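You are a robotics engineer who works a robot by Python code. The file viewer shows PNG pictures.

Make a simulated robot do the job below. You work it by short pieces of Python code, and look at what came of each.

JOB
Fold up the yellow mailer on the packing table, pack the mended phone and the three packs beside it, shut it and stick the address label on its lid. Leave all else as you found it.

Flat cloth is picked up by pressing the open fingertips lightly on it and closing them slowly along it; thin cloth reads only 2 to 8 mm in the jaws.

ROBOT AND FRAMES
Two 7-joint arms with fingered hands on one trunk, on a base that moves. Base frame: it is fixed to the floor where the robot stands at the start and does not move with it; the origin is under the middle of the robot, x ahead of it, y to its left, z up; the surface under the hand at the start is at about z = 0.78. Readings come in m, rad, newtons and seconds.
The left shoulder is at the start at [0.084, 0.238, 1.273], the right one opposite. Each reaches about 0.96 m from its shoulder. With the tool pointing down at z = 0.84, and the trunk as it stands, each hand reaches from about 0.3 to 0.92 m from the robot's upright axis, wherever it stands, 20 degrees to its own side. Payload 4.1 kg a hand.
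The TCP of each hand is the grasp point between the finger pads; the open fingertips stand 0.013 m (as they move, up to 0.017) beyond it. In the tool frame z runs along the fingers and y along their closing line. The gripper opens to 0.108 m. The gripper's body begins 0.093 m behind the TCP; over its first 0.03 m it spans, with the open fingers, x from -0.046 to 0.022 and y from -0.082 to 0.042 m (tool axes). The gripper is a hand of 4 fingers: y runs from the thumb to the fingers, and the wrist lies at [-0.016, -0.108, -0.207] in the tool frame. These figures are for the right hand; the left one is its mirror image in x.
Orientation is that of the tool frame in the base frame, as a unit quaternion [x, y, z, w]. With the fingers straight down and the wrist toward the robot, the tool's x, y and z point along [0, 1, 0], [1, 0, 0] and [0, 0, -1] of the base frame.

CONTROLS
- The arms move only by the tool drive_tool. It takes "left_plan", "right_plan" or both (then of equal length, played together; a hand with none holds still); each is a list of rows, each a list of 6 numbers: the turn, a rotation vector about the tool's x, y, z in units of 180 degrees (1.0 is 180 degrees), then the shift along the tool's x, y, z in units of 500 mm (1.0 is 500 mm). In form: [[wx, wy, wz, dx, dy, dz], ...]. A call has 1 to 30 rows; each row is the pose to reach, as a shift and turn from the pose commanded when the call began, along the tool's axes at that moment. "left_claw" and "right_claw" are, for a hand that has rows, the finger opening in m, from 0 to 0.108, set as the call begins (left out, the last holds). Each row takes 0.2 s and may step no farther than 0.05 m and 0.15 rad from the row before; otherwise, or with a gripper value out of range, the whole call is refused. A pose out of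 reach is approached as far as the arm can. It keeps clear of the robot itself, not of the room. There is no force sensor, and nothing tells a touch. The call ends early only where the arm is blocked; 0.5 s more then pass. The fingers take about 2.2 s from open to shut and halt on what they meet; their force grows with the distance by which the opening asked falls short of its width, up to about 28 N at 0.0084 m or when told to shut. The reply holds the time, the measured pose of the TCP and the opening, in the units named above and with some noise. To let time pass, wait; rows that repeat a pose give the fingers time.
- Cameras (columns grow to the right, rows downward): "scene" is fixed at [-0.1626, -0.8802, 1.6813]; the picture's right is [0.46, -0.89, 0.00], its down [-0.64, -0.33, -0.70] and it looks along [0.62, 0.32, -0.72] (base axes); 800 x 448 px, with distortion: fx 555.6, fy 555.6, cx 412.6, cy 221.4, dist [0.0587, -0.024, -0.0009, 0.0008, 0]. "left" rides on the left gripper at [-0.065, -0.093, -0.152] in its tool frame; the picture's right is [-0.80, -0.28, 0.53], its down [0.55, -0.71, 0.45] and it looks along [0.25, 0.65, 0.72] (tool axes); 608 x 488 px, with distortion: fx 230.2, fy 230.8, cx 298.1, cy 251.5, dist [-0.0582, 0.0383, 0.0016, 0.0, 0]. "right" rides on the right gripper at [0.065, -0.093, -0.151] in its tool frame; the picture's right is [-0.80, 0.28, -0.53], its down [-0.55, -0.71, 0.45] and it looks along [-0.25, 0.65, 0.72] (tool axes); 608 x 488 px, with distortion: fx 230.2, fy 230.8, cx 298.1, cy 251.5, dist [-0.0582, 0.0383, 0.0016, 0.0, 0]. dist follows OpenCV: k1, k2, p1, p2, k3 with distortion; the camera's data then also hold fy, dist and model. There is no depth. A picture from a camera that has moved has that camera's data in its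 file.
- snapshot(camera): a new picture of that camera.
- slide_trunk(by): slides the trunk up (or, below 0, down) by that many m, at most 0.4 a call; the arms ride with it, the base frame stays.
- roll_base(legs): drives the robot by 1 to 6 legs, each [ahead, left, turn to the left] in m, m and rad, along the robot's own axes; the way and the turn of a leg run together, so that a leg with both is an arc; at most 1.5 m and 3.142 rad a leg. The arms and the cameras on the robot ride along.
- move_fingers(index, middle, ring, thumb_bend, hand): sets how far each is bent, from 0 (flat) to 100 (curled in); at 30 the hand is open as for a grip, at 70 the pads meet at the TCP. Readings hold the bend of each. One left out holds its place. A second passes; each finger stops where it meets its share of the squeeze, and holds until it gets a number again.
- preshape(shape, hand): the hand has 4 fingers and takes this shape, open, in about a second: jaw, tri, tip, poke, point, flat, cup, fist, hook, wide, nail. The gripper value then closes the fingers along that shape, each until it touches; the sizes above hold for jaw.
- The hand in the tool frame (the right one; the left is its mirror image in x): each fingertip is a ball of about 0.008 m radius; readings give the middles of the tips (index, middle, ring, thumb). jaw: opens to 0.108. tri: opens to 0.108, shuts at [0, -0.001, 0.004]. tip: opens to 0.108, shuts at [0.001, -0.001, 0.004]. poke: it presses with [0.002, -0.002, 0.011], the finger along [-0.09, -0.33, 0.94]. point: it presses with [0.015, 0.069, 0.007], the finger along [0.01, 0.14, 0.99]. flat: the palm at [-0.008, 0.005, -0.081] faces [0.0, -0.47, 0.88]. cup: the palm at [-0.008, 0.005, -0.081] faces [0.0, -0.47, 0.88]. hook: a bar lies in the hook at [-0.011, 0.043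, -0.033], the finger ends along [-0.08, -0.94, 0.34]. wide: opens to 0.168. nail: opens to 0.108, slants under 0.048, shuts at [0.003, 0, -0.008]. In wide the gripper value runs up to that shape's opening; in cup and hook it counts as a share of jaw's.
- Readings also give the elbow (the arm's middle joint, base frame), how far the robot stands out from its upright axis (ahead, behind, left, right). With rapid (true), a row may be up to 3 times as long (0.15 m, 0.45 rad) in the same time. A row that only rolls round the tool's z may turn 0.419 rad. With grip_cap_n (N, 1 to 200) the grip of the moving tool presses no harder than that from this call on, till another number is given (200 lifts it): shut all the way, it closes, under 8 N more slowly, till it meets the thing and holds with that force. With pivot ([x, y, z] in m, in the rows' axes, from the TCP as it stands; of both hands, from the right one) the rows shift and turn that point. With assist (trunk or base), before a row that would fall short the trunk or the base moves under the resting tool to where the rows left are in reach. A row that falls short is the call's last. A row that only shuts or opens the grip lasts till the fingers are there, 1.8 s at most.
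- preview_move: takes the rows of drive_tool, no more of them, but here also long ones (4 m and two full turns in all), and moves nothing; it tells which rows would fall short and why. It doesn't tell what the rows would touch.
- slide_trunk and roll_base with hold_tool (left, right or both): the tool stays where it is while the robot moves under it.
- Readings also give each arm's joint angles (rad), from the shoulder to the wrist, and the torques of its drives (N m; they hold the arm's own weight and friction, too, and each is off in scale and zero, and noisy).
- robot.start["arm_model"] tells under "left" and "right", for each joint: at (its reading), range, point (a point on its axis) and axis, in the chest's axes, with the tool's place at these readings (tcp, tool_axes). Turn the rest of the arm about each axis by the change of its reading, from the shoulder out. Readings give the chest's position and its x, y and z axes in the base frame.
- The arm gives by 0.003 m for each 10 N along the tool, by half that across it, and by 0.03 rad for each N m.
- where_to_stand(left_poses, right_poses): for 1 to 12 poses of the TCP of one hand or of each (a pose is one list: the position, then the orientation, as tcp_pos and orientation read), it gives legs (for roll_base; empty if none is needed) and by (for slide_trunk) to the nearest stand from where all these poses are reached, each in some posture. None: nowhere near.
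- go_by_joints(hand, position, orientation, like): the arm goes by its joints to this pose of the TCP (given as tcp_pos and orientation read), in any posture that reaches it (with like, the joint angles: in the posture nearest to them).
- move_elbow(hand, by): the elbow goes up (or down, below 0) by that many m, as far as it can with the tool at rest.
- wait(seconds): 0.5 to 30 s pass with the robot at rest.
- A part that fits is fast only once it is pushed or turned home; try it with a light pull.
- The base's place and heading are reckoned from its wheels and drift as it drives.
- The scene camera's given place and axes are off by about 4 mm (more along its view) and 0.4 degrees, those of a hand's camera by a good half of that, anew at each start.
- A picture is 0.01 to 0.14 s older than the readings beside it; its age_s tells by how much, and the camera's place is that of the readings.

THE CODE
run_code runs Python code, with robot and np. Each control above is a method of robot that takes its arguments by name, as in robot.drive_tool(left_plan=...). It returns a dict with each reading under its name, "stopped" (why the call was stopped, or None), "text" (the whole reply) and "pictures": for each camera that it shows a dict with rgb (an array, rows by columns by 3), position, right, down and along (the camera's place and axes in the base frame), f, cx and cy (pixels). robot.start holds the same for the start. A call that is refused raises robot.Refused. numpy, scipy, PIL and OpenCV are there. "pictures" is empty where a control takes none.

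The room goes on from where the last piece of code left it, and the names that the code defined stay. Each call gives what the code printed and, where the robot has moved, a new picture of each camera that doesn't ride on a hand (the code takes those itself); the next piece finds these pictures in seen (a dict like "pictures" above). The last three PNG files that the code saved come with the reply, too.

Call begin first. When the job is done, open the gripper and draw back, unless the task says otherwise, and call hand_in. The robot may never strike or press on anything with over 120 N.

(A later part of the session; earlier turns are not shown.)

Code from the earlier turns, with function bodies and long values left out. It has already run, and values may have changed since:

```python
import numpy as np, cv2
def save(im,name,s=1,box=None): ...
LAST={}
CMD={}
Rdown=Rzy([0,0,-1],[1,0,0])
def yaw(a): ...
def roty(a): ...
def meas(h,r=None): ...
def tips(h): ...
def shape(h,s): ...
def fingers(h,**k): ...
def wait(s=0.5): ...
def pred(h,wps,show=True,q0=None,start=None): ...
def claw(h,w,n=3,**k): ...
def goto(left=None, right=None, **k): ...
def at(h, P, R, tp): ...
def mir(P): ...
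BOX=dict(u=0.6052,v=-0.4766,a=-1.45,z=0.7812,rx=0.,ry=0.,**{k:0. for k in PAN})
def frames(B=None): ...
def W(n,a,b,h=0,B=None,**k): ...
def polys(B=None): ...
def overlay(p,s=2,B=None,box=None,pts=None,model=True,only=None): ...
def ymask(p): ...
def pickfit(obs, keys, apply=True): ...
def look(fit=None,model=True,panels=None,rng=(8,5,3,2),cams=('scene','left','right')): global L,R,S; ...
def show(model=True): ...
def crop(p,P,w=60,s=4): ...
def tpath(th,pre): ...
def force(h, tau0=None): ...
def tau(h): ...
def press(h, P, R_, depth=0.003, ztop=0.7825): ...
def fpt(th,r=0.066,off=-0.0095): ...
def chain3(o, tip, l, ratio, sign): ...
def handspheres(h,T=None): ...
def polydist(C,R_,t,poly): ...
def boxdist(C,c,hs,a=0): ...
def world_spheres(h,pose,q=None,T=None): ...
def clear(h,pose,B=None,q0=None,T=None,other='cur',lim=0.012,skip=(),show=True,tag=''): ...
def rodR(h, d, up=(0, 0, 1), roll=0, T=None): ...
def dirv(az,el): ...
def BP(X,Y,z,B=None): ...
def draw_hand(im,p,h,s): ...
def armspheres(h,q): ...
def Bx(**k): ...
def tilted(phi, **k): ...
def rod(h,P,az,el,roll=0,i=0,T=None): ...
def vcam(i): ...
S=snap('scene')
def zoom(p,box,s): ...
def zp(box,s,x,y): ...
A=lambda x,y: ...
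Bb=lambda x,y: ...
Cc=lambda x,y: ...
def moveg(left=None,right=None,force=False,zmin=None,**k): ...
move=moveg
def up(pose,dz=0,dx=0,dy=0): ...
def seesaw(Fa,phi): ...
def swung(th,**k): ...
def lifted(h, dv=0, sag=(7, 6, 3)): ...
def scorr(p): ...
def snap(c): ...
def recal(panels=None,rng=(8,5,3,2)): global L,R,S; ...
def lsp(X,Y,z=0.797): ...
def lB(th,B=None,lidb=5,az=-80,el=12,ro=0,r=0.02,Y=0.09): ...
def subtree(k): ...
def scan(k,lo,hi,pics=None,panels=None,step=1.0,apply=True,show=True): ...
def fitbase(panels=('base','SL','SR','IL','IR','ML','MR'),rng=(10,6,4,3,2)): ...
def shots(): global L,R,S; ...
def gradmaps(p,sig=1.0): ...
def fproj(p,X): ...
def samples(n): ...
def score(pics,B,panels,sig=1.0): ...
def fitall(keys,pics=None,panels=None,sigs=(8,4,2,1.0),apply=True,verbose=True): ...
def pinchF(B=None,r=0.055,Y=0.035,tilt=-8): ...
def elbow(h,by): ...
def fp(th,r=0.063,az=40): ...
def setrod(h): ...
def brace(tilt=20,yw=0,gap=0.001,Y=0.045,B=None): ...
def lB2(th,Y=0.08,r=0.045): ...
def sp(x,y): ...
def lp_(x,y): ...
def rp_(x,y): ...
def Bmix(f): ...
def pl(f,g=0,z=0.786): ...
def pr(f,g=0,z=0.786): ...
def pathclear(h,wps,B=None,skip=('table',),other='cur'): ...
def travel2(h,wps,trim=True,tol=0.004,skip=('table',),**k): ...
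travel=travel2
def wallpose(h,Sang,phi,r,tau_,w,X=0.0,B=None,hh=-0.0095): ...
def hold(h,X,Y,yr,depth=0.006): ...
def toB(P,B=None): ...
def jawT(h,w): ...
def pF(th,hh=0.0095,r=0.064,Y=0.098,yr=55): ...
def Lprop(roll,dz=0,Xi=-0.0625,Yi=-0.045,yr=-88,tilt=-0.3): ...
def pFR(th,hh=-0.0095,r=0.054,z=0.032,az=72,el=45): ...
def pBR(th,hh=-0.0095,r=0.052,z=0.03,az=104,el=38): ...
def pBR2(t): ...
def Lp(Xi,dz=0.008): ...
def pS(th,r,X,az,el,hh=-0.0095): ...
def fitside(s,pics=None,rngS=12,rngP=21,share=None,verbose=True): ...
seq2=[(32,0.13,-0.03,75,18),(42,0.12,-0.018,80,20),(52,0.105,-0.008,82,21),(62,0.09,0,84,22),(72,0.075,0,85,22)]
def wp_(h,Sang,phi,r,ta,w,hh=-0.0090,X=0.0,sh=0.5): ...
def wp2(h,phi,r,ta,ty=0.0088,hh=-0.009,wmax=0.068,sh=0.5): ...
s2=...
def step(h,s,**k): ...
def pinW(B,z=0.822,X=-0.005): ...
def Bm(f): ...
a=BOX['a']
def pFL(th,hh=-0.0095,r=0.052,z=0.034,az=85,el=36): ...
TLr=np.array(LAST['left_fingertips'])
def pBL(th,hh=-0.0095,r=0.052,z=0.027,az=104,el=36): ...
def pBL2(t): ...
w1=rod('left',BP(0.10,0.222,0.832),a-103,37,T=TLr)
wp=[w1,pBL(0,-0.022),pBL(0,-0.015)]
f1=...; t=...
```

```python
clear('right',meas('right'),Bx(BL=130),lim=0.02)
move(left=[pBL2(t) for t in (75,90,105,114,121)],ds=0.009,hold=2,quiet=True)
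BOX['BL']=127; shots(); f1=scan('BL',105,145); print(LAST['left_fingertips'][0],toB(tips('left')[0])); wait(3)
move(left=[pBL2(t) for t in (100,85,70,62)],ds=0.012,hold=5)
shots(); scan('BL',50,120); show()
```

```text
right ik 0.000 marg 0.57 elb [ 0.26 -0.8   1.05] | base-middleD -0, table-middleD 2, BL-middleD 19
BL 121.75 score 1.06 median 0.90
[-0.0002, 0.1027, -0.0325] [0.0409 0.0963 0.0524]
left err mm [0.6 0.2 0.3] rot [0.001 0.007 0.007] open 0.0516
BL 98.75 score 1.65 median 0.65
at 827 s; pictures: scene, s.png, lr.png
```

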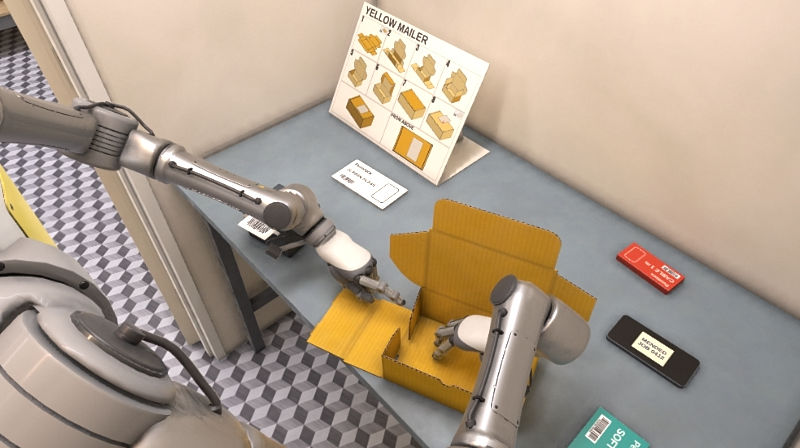

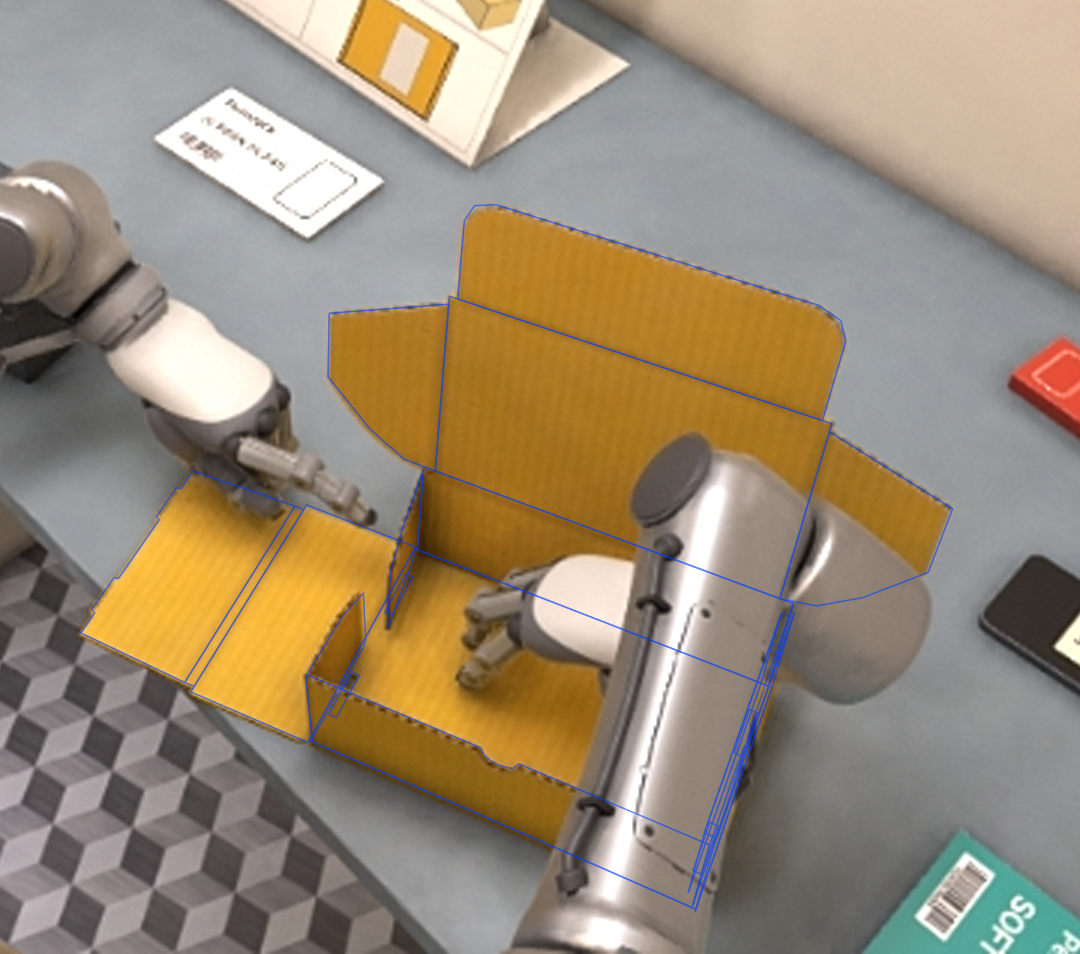

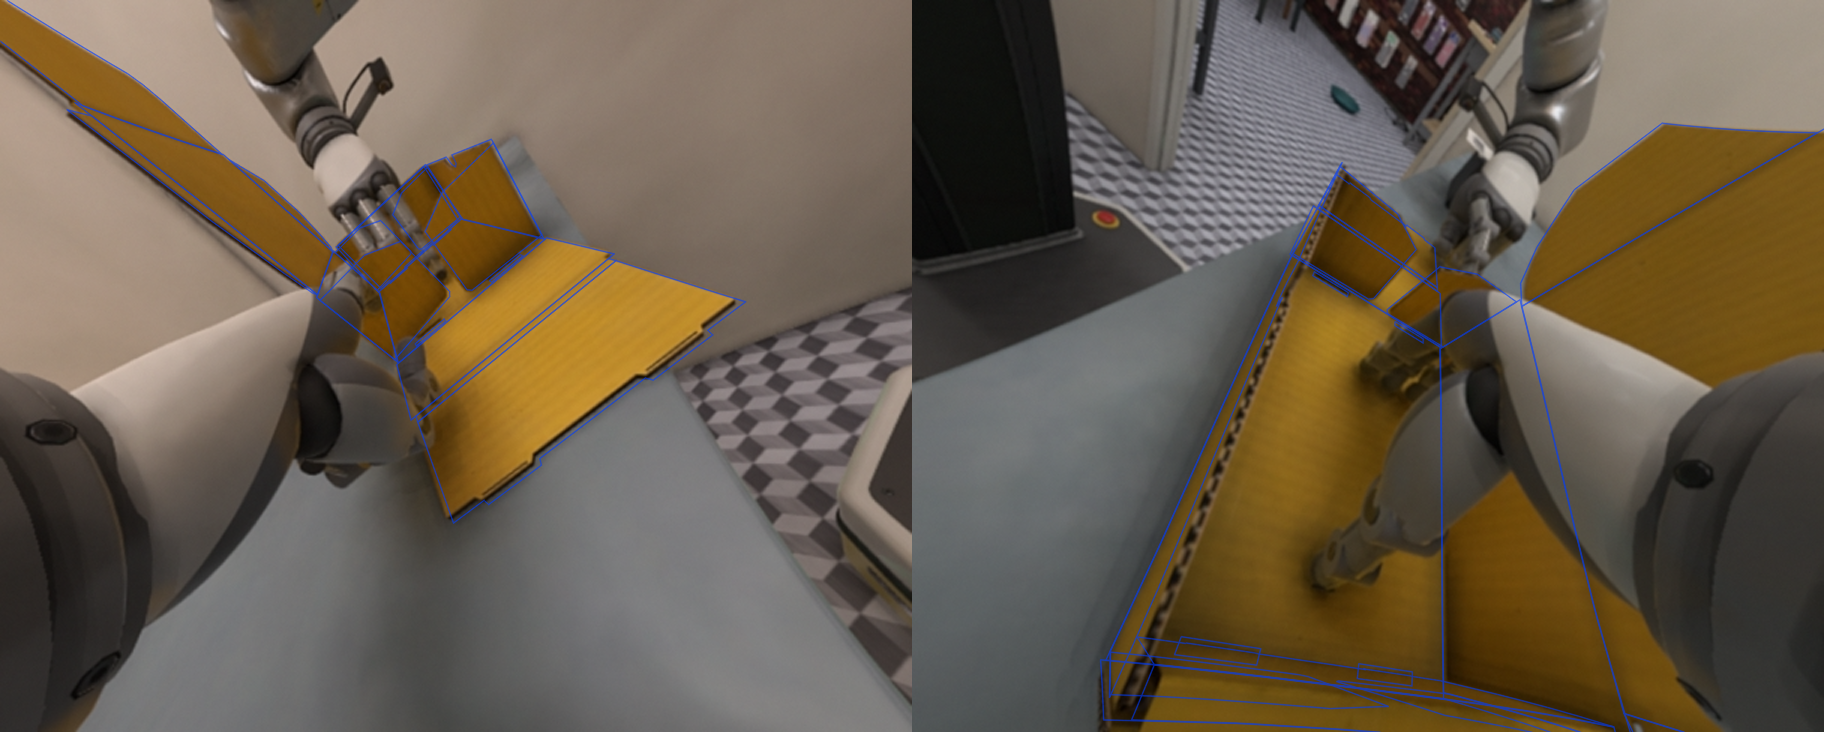

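```python
travel('left',[rod('left',BP(-0.03,0.235,0.86),a-80,36,T=TLr)],trim=False,tol=0.002)
move(right=up(CMD['right'],0.022),quiet=True); wait(0.5)
shots(); fitall(['u','v','a','BL','FL'],sigs=(2,1.0)); a=BOX['a']
TRj=np.array(LAST['right_fingertips'])
def pN(Y): return at('right',BP(0.017,Y,0.806),yaw(a+72)*roty(-8)*Rdown,TRj[0])
for Y,b in ((0.085,99),(0.095,99),(0.11,84),(0.114,84)): clear('right',pN(Y),Bx(BL=b),lim=0.012,tag=str((Y,b)))
```

```text
{'u': 0.5493, 'v': -0.5993, 'a': 20.2, 'BL': 98.3, 'FL': 88.7} score 1.24
(0.085, 99) right ik 0.000 marg 0.64 elb [ 0.24 -0.79  1.03] | base-thumbD 1, table-thumbD 4
(0.095, 99) right ik 0.000 marg 0.65 elb [ 0.23 -0.79  1.03] | base-thumbD 1, BL-indexD 2, table-thumbD 4
(0.11, 84) right ik 0.000 marg 0.66 elb [ 0.23 -0.78  1.03] | base-thumbD 1, BL-indexD 3, table-thumbD 4
(0.114, 84) right ik 0.000 marg 0.66 elb [ 0.23 -0.78  1.03] | BL-indexD -1, base-thumbD 1, table-thumbD 4
at 830 s; pictures: scene
```

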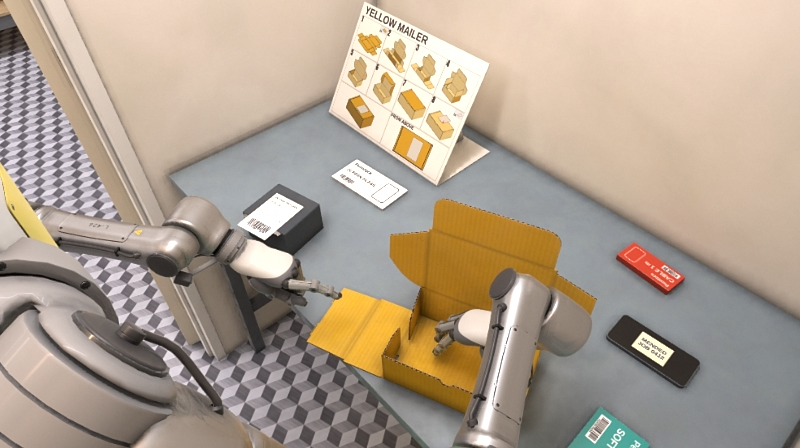

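```python
def pN(Y): return at('right',BP(0.017,Y,0.813),yaw(a+72)*roty(-8)*Rdown,TRj[0])
goto(right=pN(0.088),ds=0.012,quiet=True)
move(right=pN(0.113),ds=0.006,hold=1,quiet=True); print(toB(tips('right')[0]))
BOX['BL']=85; shots(); fitall(['u','v','a'],panels=['base','SL','IL','F','FL'],sigs=(4,2,1.0)); scan('BL',70,110)
move(right=pN(0.07),ds=0.012,hold=2,quiet=True)
shots(); fitall(['u','v','a'],panels=['base','SL','IL','F','FL'],sigs=(2,1.0)); scan('BL',70,110); a=BOX['a']; show()
```

```text
[0.0151 0.1129 0.0328]
{'u': 0.5485, 'v': -0.6002, 'a': 20.0} score 1.63
BL 80.75 score 1.60 median 1.07
{'u': 0.5498, 'v': -0.5998, 'a': 20.2} score 1.65
BL 88.75 score 1.75 median 1.03
at 835 s; pictures: scene, s.png, lr.png
```

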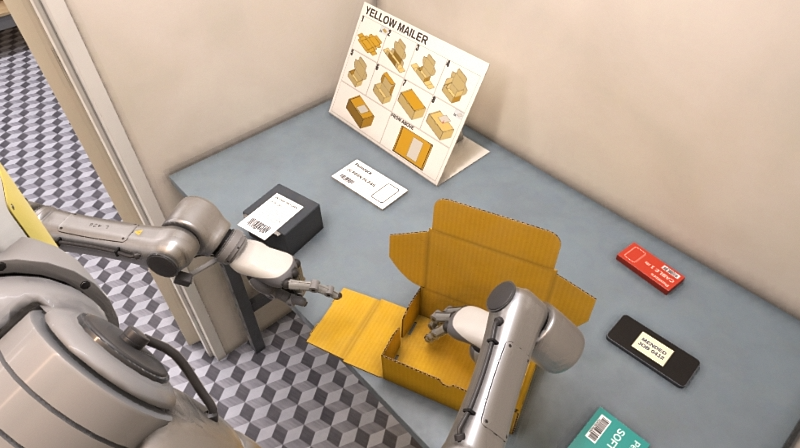

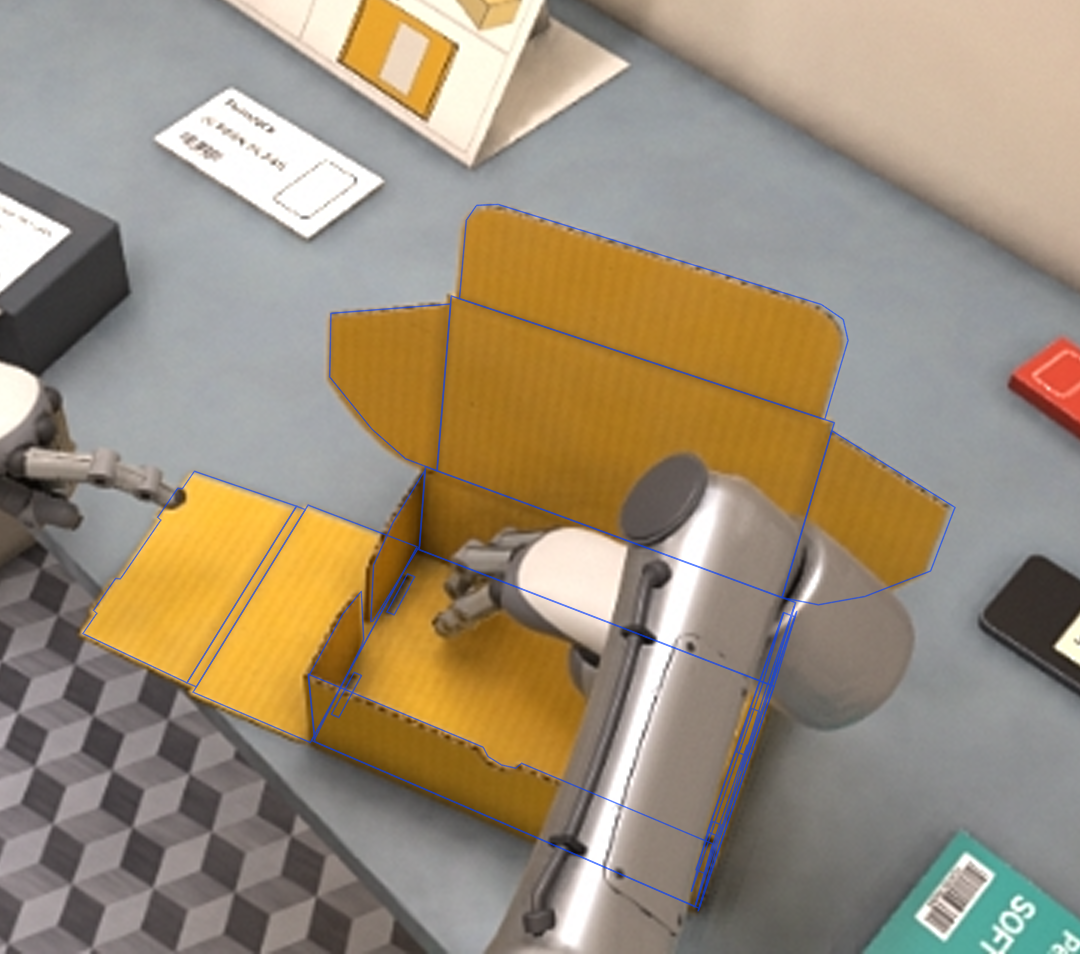

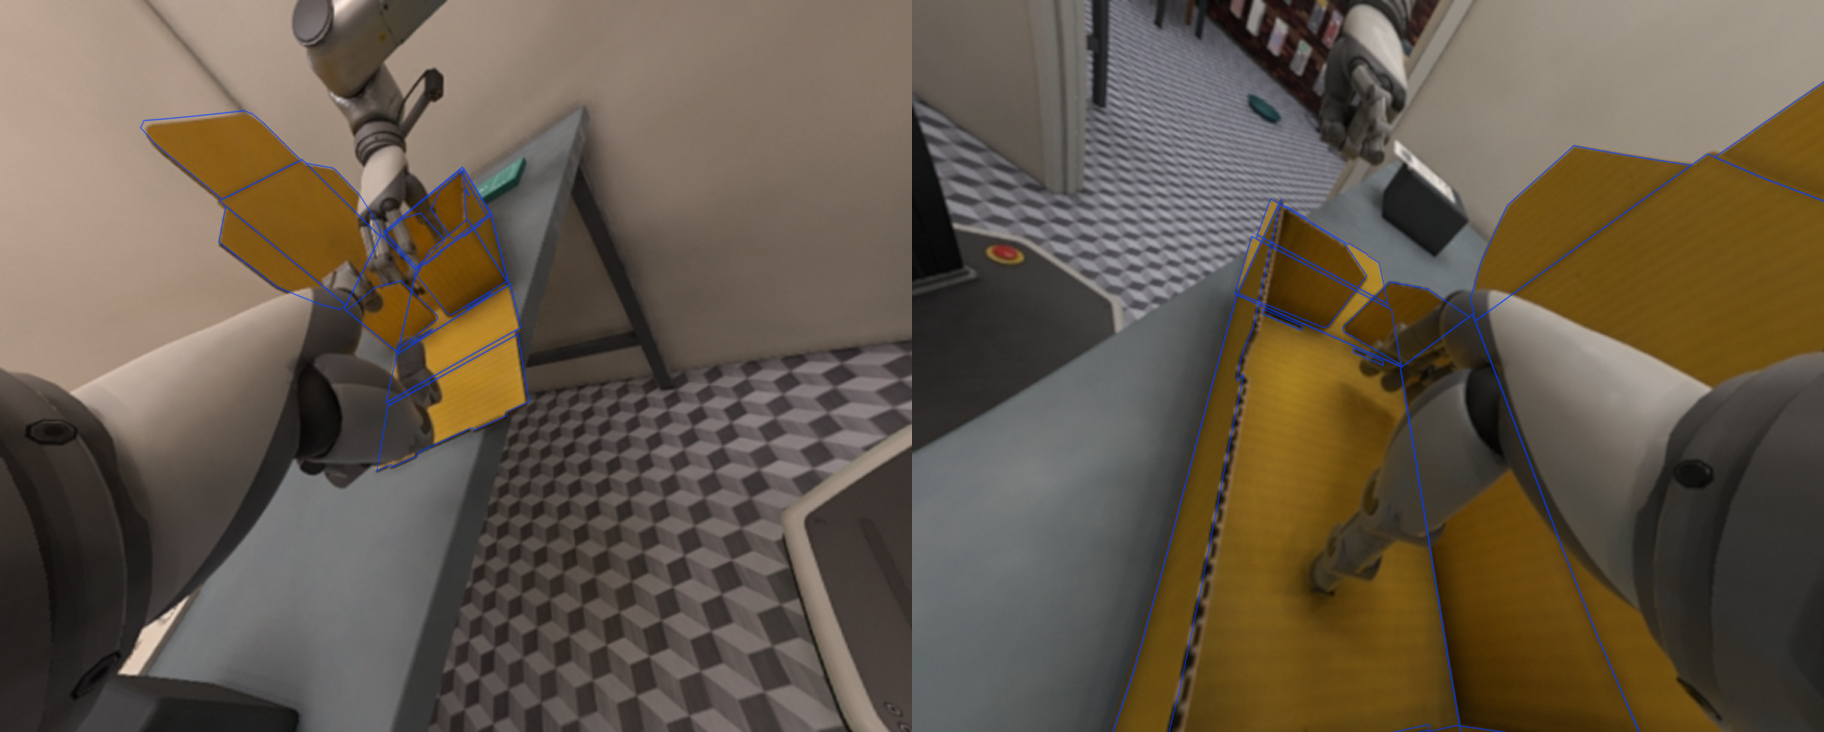

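```python
travel('right',[(BP(-0.003,-0.012,0.812),yaw(a+80)*Rdown)],trim=False,tol=0.001)
hold('right',-0.003,-0.012,80,0.007)
fingers('left',index=20); fingers('left',index=8); wait(0.5)
TLr=np.array(LAST['left_fingertips']); print(TLr[0],W('IL',0.0755,0.069))
def pSL(th,r,X,az,el,hh=-0.0095): return rod('left',W('SL',r,-X,hh,SL=th),a-az,el,T=TLr)
seq=[(0,0.149,-0.060,62,10,-0.025),(6,0.149,-0.060,62,10,-0.0095),(14,0.146,-0.057,63,12,-0.0095),(22,0.14,-0.045,70,15,-0.0095)]
for s in seq+seq2: clear('left',pSL(*s),Bx(SL=s[0]),lim=0.016,tag=str(s[:1]))
p0=pSL(*seq[0]); d=dirv(a-62,0); print(p0[0]+p0[1].apply(TLr[0]))
wp=[rod('left',p0[0]+p0[1].apply(TLr[0])-d*0.05+[0,0,0.08],a-70,25,T=TLr),(p0[0]-d*0.045,p0[1]),p0]
print(pathclear('left',wp,skip=())); pred('left',wp)
travel('left',wp,skip=()); print(tips('left')[0])
move(left=[pSL(*s) for s in seq[1:4]],ds=0.008,dr=0.04,hold=1); print(LAST['left_fingertips'][0])
BOX.update(SL=18,ML=4,IL=4); shots(); fitside('L'); show()
```

```text
hold force [-0.7 -0.8  8. ] tips z [0.7917 0.7923 0.7955 0.7905]
[-0.0114  0.0952 -0.0156] [ 0.3887 -0.3618  0.7812]
(0,) left ik 0.000 marg 0.84 elb [ 0.01 -0.03  1.  ] | table-indexD 6, IL-indexM 9
(6,) left ik 0.000 marg 0.85 elb [-0.02 -0.02  1.01] | IL-indexM -5, table-indexD 8
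(14,) left ik 0.000 marg 0.82 elb [-0.02 -0.02  1.01] | IL-indexM -4
(22,) left ik 0.000 marg 0.72 elb [0.02 0.03 1.02] | IL-indexM -2, table-ringP 13
(32,) left ik 0.000 marg 0.65 elb [0.06 0.05 1.03] | IL-indexM -0
(42,) left ik 0.000 marg 0.62 elb [0.11 0.06 1.04] | IL-indexD 1
(52,) left ik 0.000 marg 0.64 elb [0.14 0.05 1.04] | IL-indexD 0, ML-indexD 13
(62,) left ik 0.000 marg 0.68 elb [0.17 0.04 1.04] | IL-indexD 1, ML-indexD 2, SL-indexD 6
(72,) left ik 0.000 marg 0.73 elb [0.18 0.03 1.03] | SL-indexD 1, ML-indexD 1, IL-indexD 5
[ 0.4013 -0.37    0.7562]
(np.float64(0.00639287059858102), 'table', 'indexD', array([ 0.362, -0.321,  0.682]))
left pred q [-0.24  0.45 -0.91  1.46  0.49  0.42 -0.33] ikerr 0.0000 marg 0.41 elbV 0.06 elbZmin 1.00
[ 0.4014 -0.3694  0.754 ]
left err mm [-0.7 -0.1 -2.5] rot [-0.002  0.005  0.001] open 0.0455
[-0.0139, 0.0973, -0.0175]
SL 17.0 phi 12.0 score 2.02
at 856 s; pictures: scene, s.png, lr.png
```

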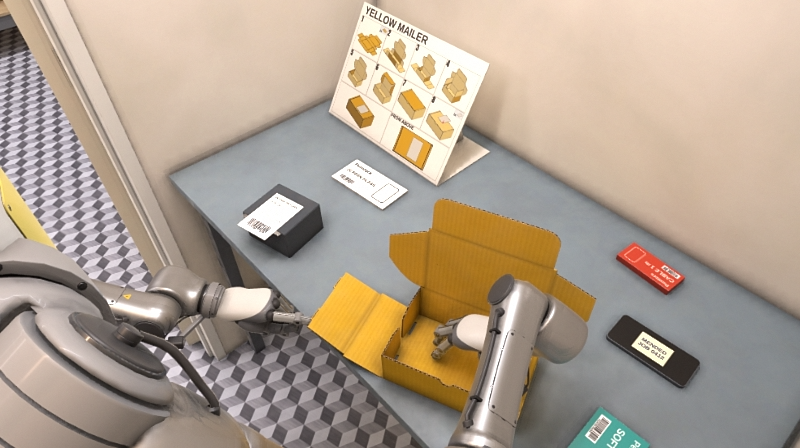

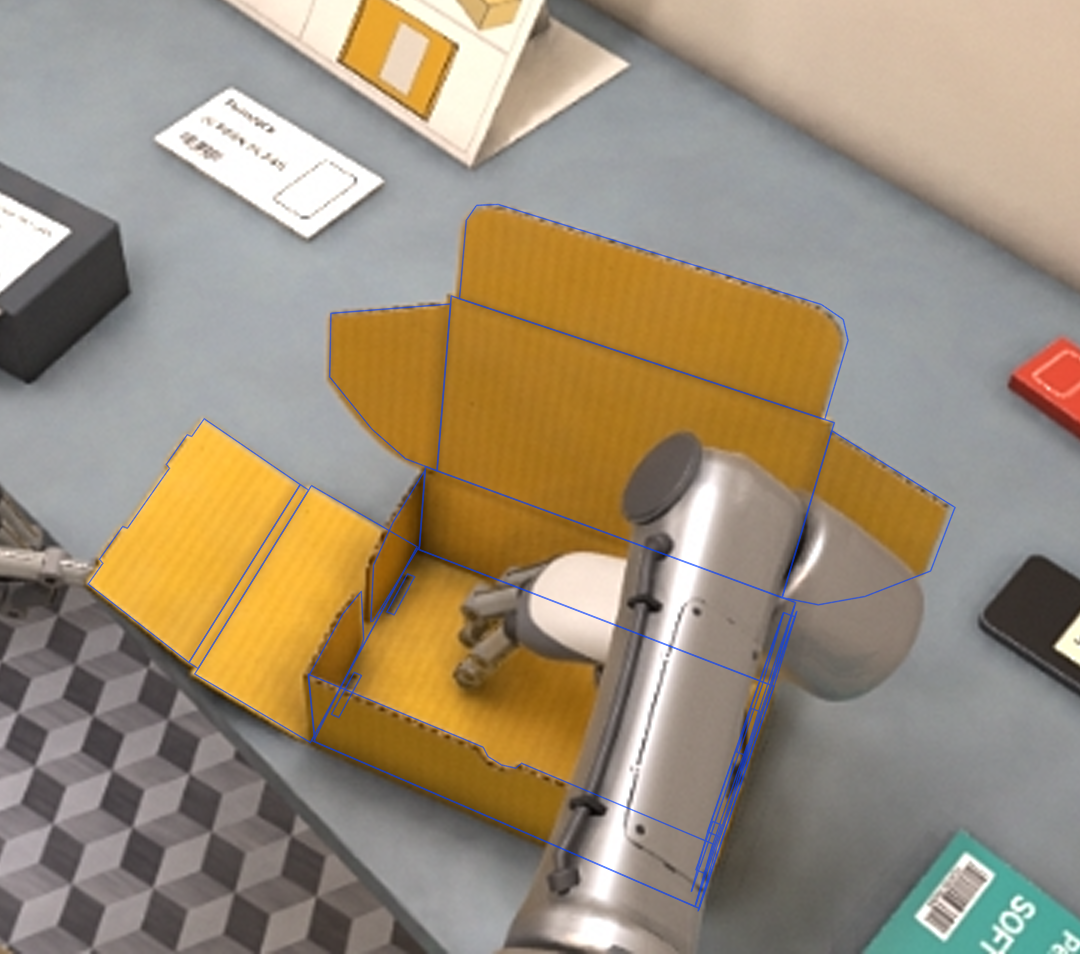

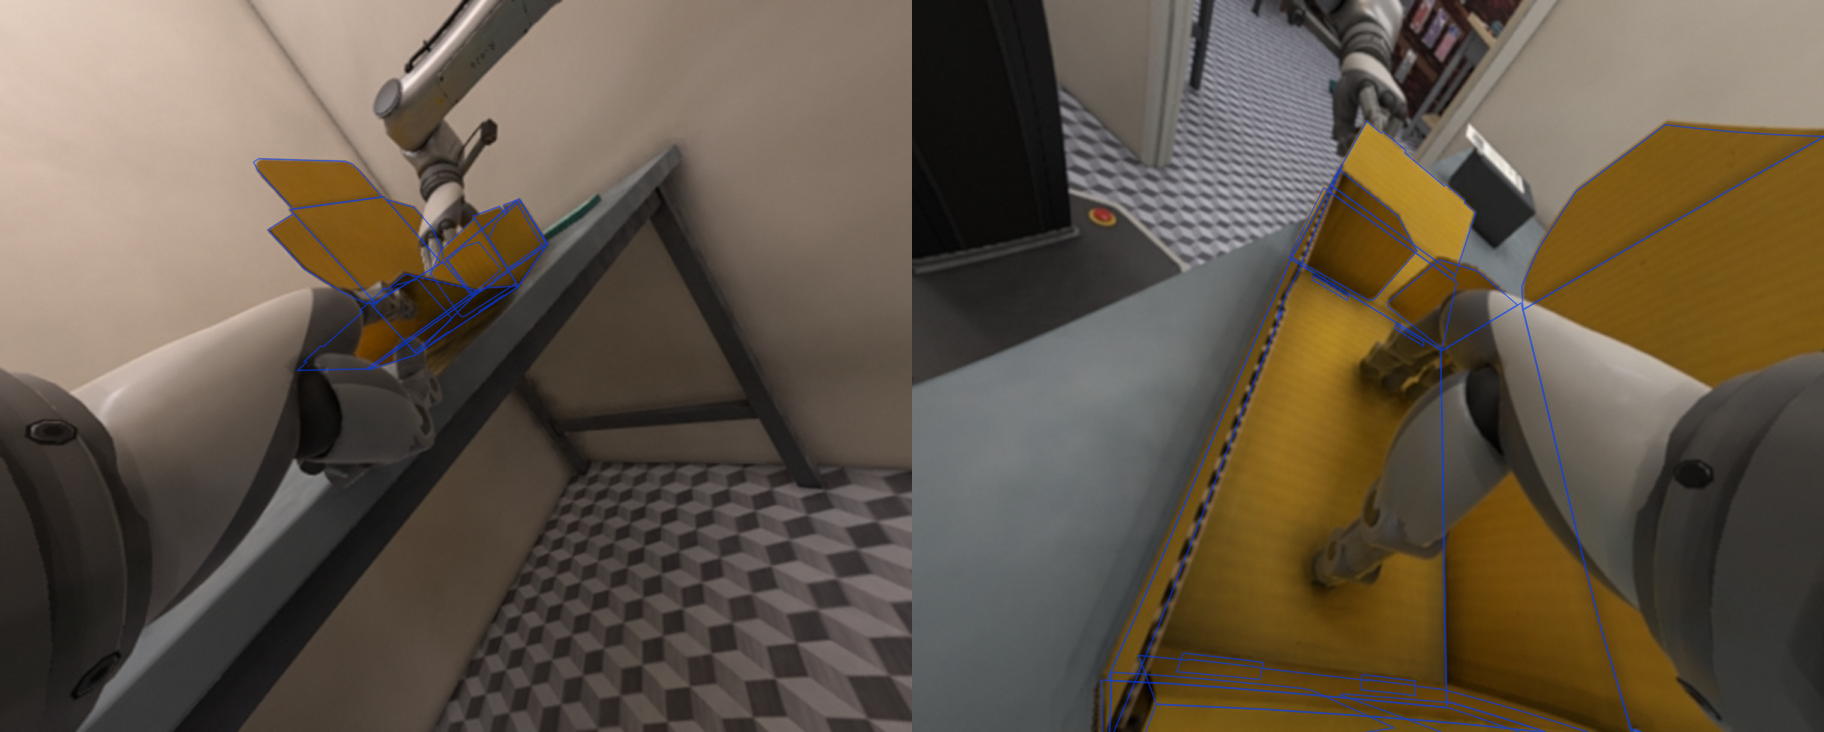

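```python
BOX.update(ML=0,IL=0)
move(left=[pSL(*s) for s in seq2],ds=0.008,dr=0.04,hold=1); print(LAST['left_fingertips'][0],toB(tips('left')[0]))
BOX.update(SL=68,ML=8,IL=8); shots(); fitside('L'); scan('DL',0,60); show()
```

```text
left err mm [ 1.2 -0.6 -0.5] rot [-0.007  0.001  0.003] open 0.0498
[-0.0177, 0.1019, -0.0259] [-0.0048  0.1482  0.0806]
SL 73.5 phi 11.0 score 1.98
DL 13.0 score 2.07 median 0.83
at 863 s; pictures: scene, s.png, lr.png
```

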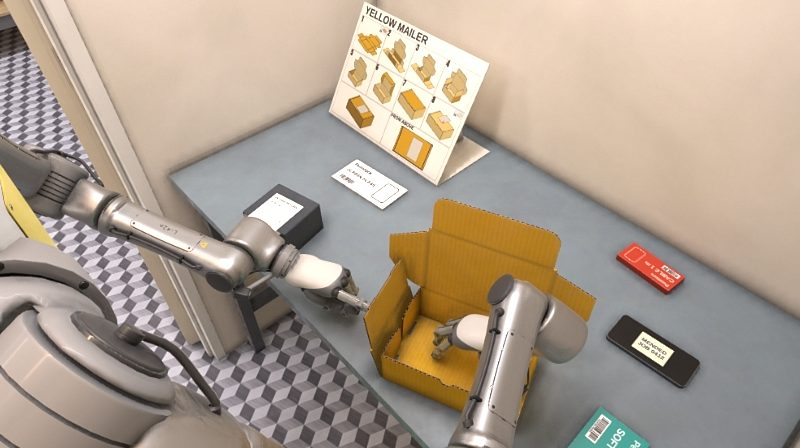

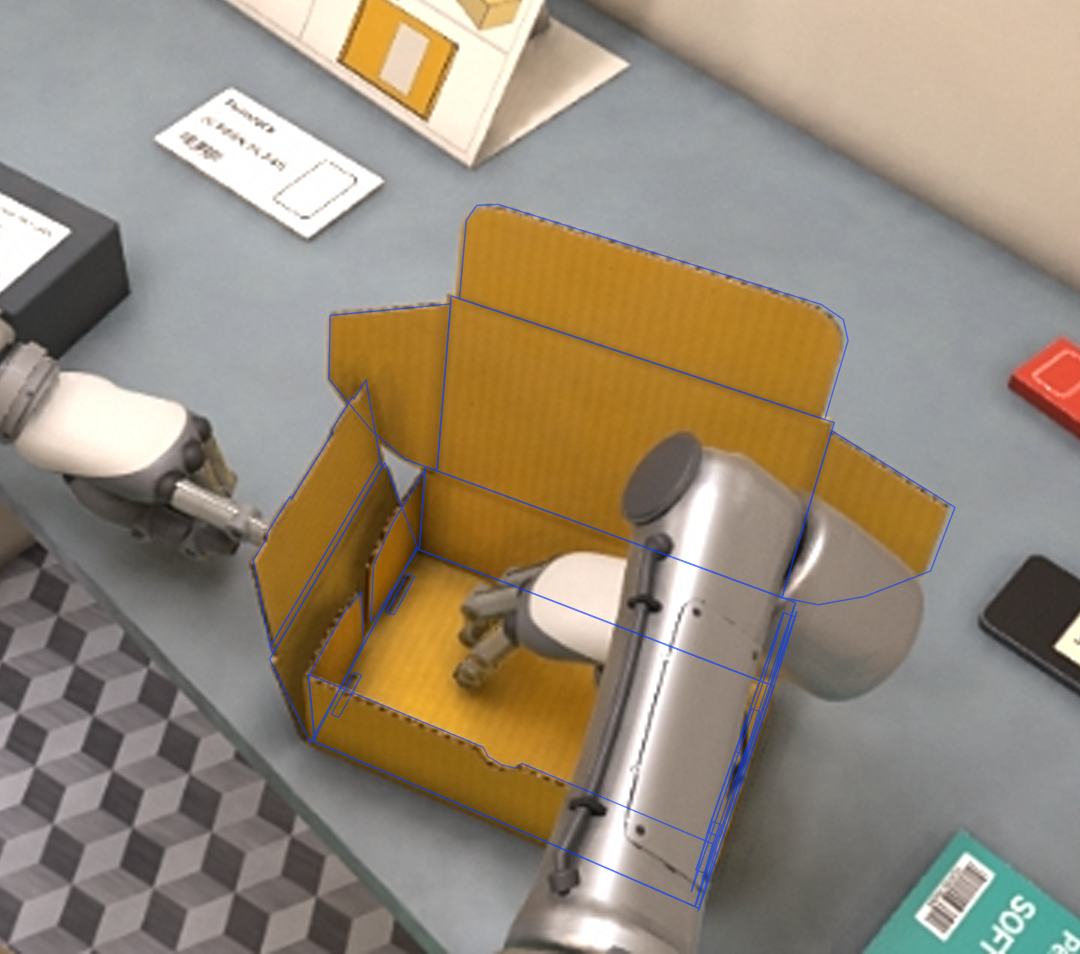

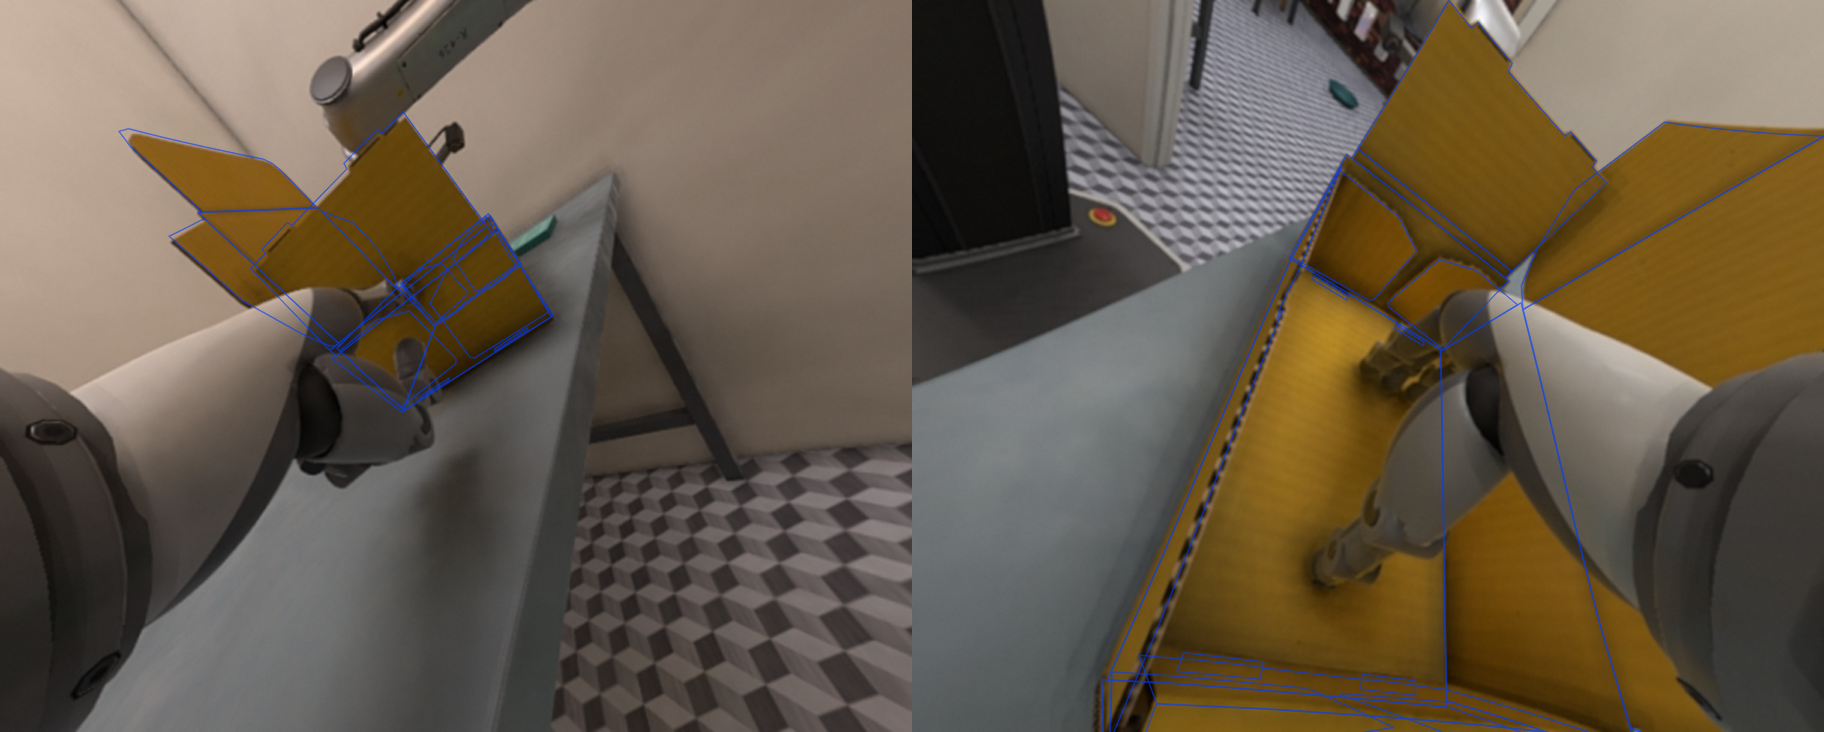

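```python
move(left=[pSL(t,0.064,0,85,23) for t in (77,83,87)],ds=0.006,dr=0.04,hold=6); print(LAST['left_fingertips'][0],toB(tips('left')[0]))
move(left=[pSL(t,0.062,0,85,24) for t in (78,65,52)],ds=0.008,hold=1)
move(left=[up(CMD['left'],0.014,*(-dirv(a-90,0)[:2]*0.10))],ds=0.02,hold=2)
BOX.update(SL=52,ML=6,IL=6); shots(); fitside('L',rngS=15,rngP=12)
travel('left',[up(CMD['left'],0.035,*(-dirv(a-90,0)[:2]*0.02)),(BP(0.0,0.305,0.878),yaw(a-84)*roty(-30)*Rdown)],trim=False)
shape('left','jaw'); claw('left',0.068,4,grip_cap_n=200); print(LAST['left_fingertips'])
move(right=up(CMD['right'],0.018),quiet=True); claw('right',0.045,4)
for Y in (-0.045,-0.055): clear('right',(BP(-0.003,Y,0.7945),yaw(a+75)*Rdown),lim=0.02,skip=('table','base'))
show()
```

```text
left err mm [ 0.2  0.5 -1.3] rot [-0.006 -0.001 -0.002] open 0.0505
[-0.0181, 0.1053, -0.0263] [-0.0061  0.1272  0.0768]
left err mm [ 2.1  3.6 -1.7] rot [-0.001  0.004 -0.003] open 0.0526
left err mm [-1.1  3.6 -0.3] rot [-0.001  0.004 -0.003] open 0.0535
SL 56.5 phi 10.5 score 2.41
[[-0.0085, 0.0415, 0.0045], [0.0095, 0.042, 0.0029], [0.0268, 0.0427, -0.0001], [0.0042, -0.0413, 0.0028]]
 right ik 0.000 marg 0.59 elb [ 0.25 -0.81  1.05] | IR-thumbP 10, MR-thumbP 11, FR-thumbP 14, SR-thumbP 16
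 right ik 0.000 marg 0.58 elb [ 0.26 -0.81  1.06] | IR-thumbP -0, MR-thumbP 2, FR-thumbP 4, SR-thumbP 6, BR-thumbM 16
at 886 s; pictures: scene, s.png, lr.png
```

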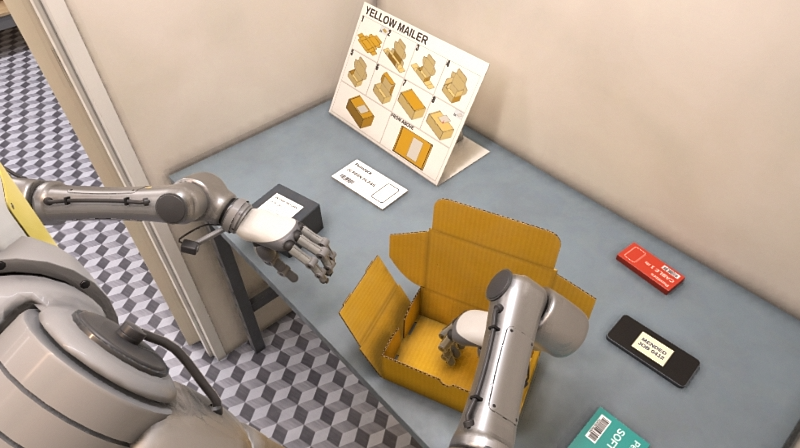

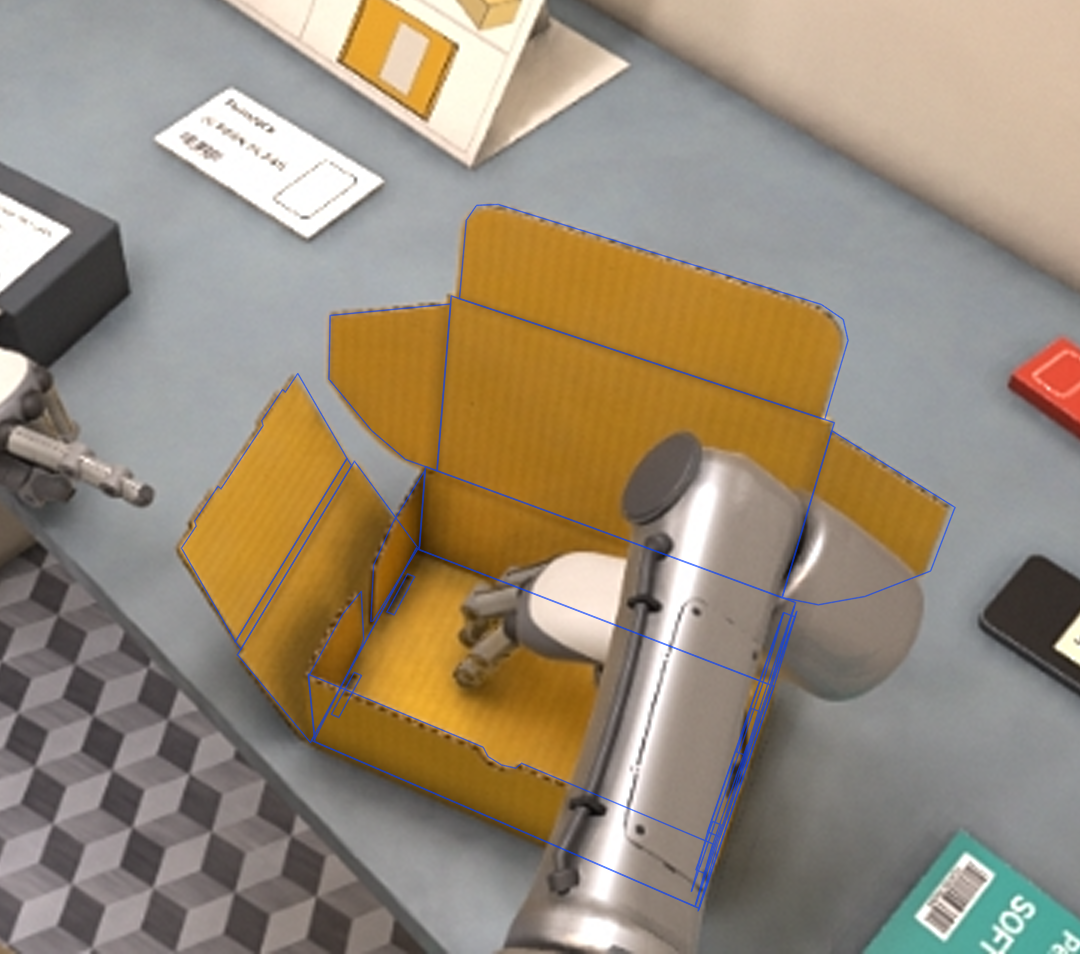

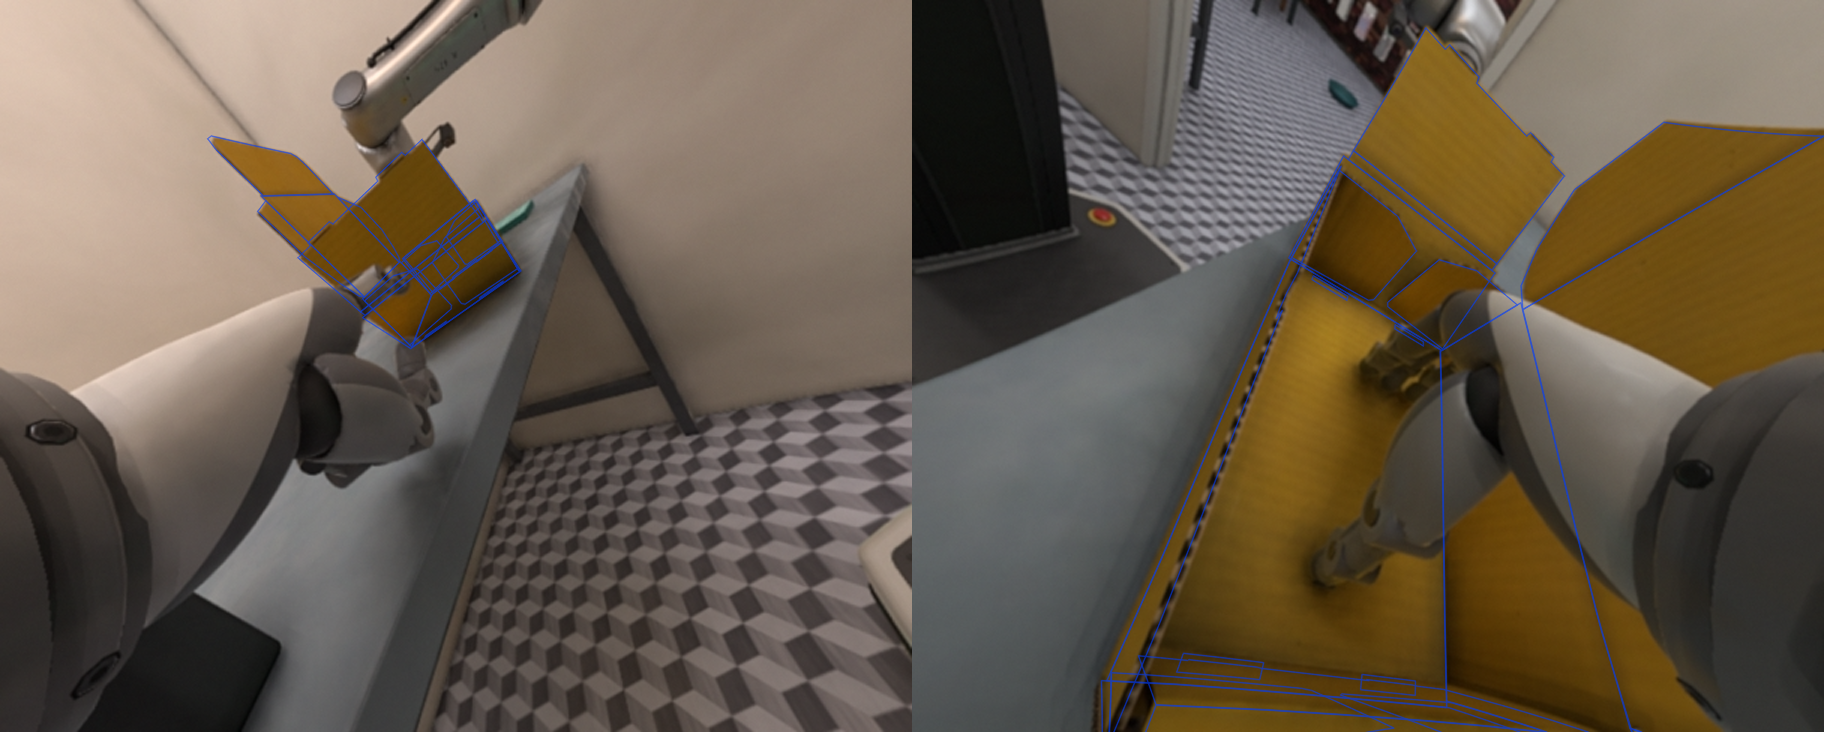

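```python
travel('right',[(BP(-0.003,-0.044,0.81),yaw(a+75)*Rdown)],trim=False,tol=0.002)
hold('right',-0.003,-0.044,75,0.006)
shots(); fitside('L',rngS=9,rngP=9); fitall(['u','v','a'],sigs=(2,1.0)); a=BOX['a']
s1=[(55,11,0.048,35,0.068,-0.028),(58,12,0.048,35,0.068,-0.014),(68,16,0.048,35,0.068,-0.011),(80,18,0.05,35,0.068),(89,22,0.05,35,0.068),(90,33,0.052,35,0.068),(90,45,0.054,35,0.068)]
for s in s1[:1]+s1[-1:]:
    ps,B,T=wp_('left',*s); clear('left',ps,B,T=T,tag=str(s[:2]))
for s in s2[2:8]:
    ps,B,T,w=wp2('left',*s); clear('left',ps,B,T=T,tag='%d w%.3f'%(s[0],w),lim=0.0)
clear('right',meas('right'),Bx(SL=90,ML=60,IL=55),lim=0.03,skip=('table','base'))
travel('left',[wp_('left',*s1[0])[0]],tol=0.002)
move(left=[wp_('left',*s)[0] for s in s1[1:]],ds=0.009,hold=2)
print(np.round(toB(tips('left')),4),LAST['left_opening'])
BOX.update(SL=89,ML=22,IL=22); shots(); fitside('L',rngS=9,rngP=15); fitall(['u','v','a'],sigs=(2,1.0),apply=False); show()
```

```text
hold force [-5.3 -2.4 18.7] tips z [0.7905 0.7915 0.7951 0.7924]
SL 56.5 phi 9.5 score 2.13
{'u': 0.5503, 'v': -0.6015, 'a': 20.4} score 1.11
(55, 11) left ik 0.000 marg 0.50 elb [0.14 0.05 1.04] | 
(90, 45) left ik 0.000 marg 0.63 elb [ 0.18 -0.07  0.99] | IL-middleD 0
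80 w0.062 left ik 0.000 marg 0.66 elb [ 0.19 -0.09  0.99] | IL-middleD -0
90 w0.062 left ik 0.000 marg 0.63 elb [ 0.2  -0.1   0.99] | IL-middleD -0
100 w0.061 left ik 0.000 marg 0.62 elb [ 0.2  -0.11  0.99] | IL-indexD -0
112 w0.057 left ik 0.000 marg 0.59 elb [ 0.21 -0.12  0.99] | IL-indexD -0
124 w0.052 left ik 0.000 marg 0.57 elb [ 0.21 -0.13  0.99] | IL-indexD -0
136 w0.045 left ik 0.000 marg 0.55 elb [ 0.22 -0.14  0.99] | IL-indexD -0
 right ik 0.000 marg 0.59 elb [ 0.25 -0.81  1.06] | IR-thumbP 14, MR-thumbP 15, FR-thumbP 18, SR-thumbP 20, BR-thumbP 27, B-ringP 29
left err mm [-0.5 -1.6  1. ] rot [-0.002 -0.002 -0.004] open 0.0696
[[-0.0203  0.082   0.1313]
 [-0.002   0.0832  0.1317]
 [ 0.0153  0.0843  0.1346]
 [-0.007   0.1514  0.0838]] 0.0696
SL 86.5 phi 53.0 score 1.64
{'u': 0.5515, 'v': -0.6004, 'a': 20.6} score 1.00
at 899 s; pictures: scene, s.png, lr.png
```

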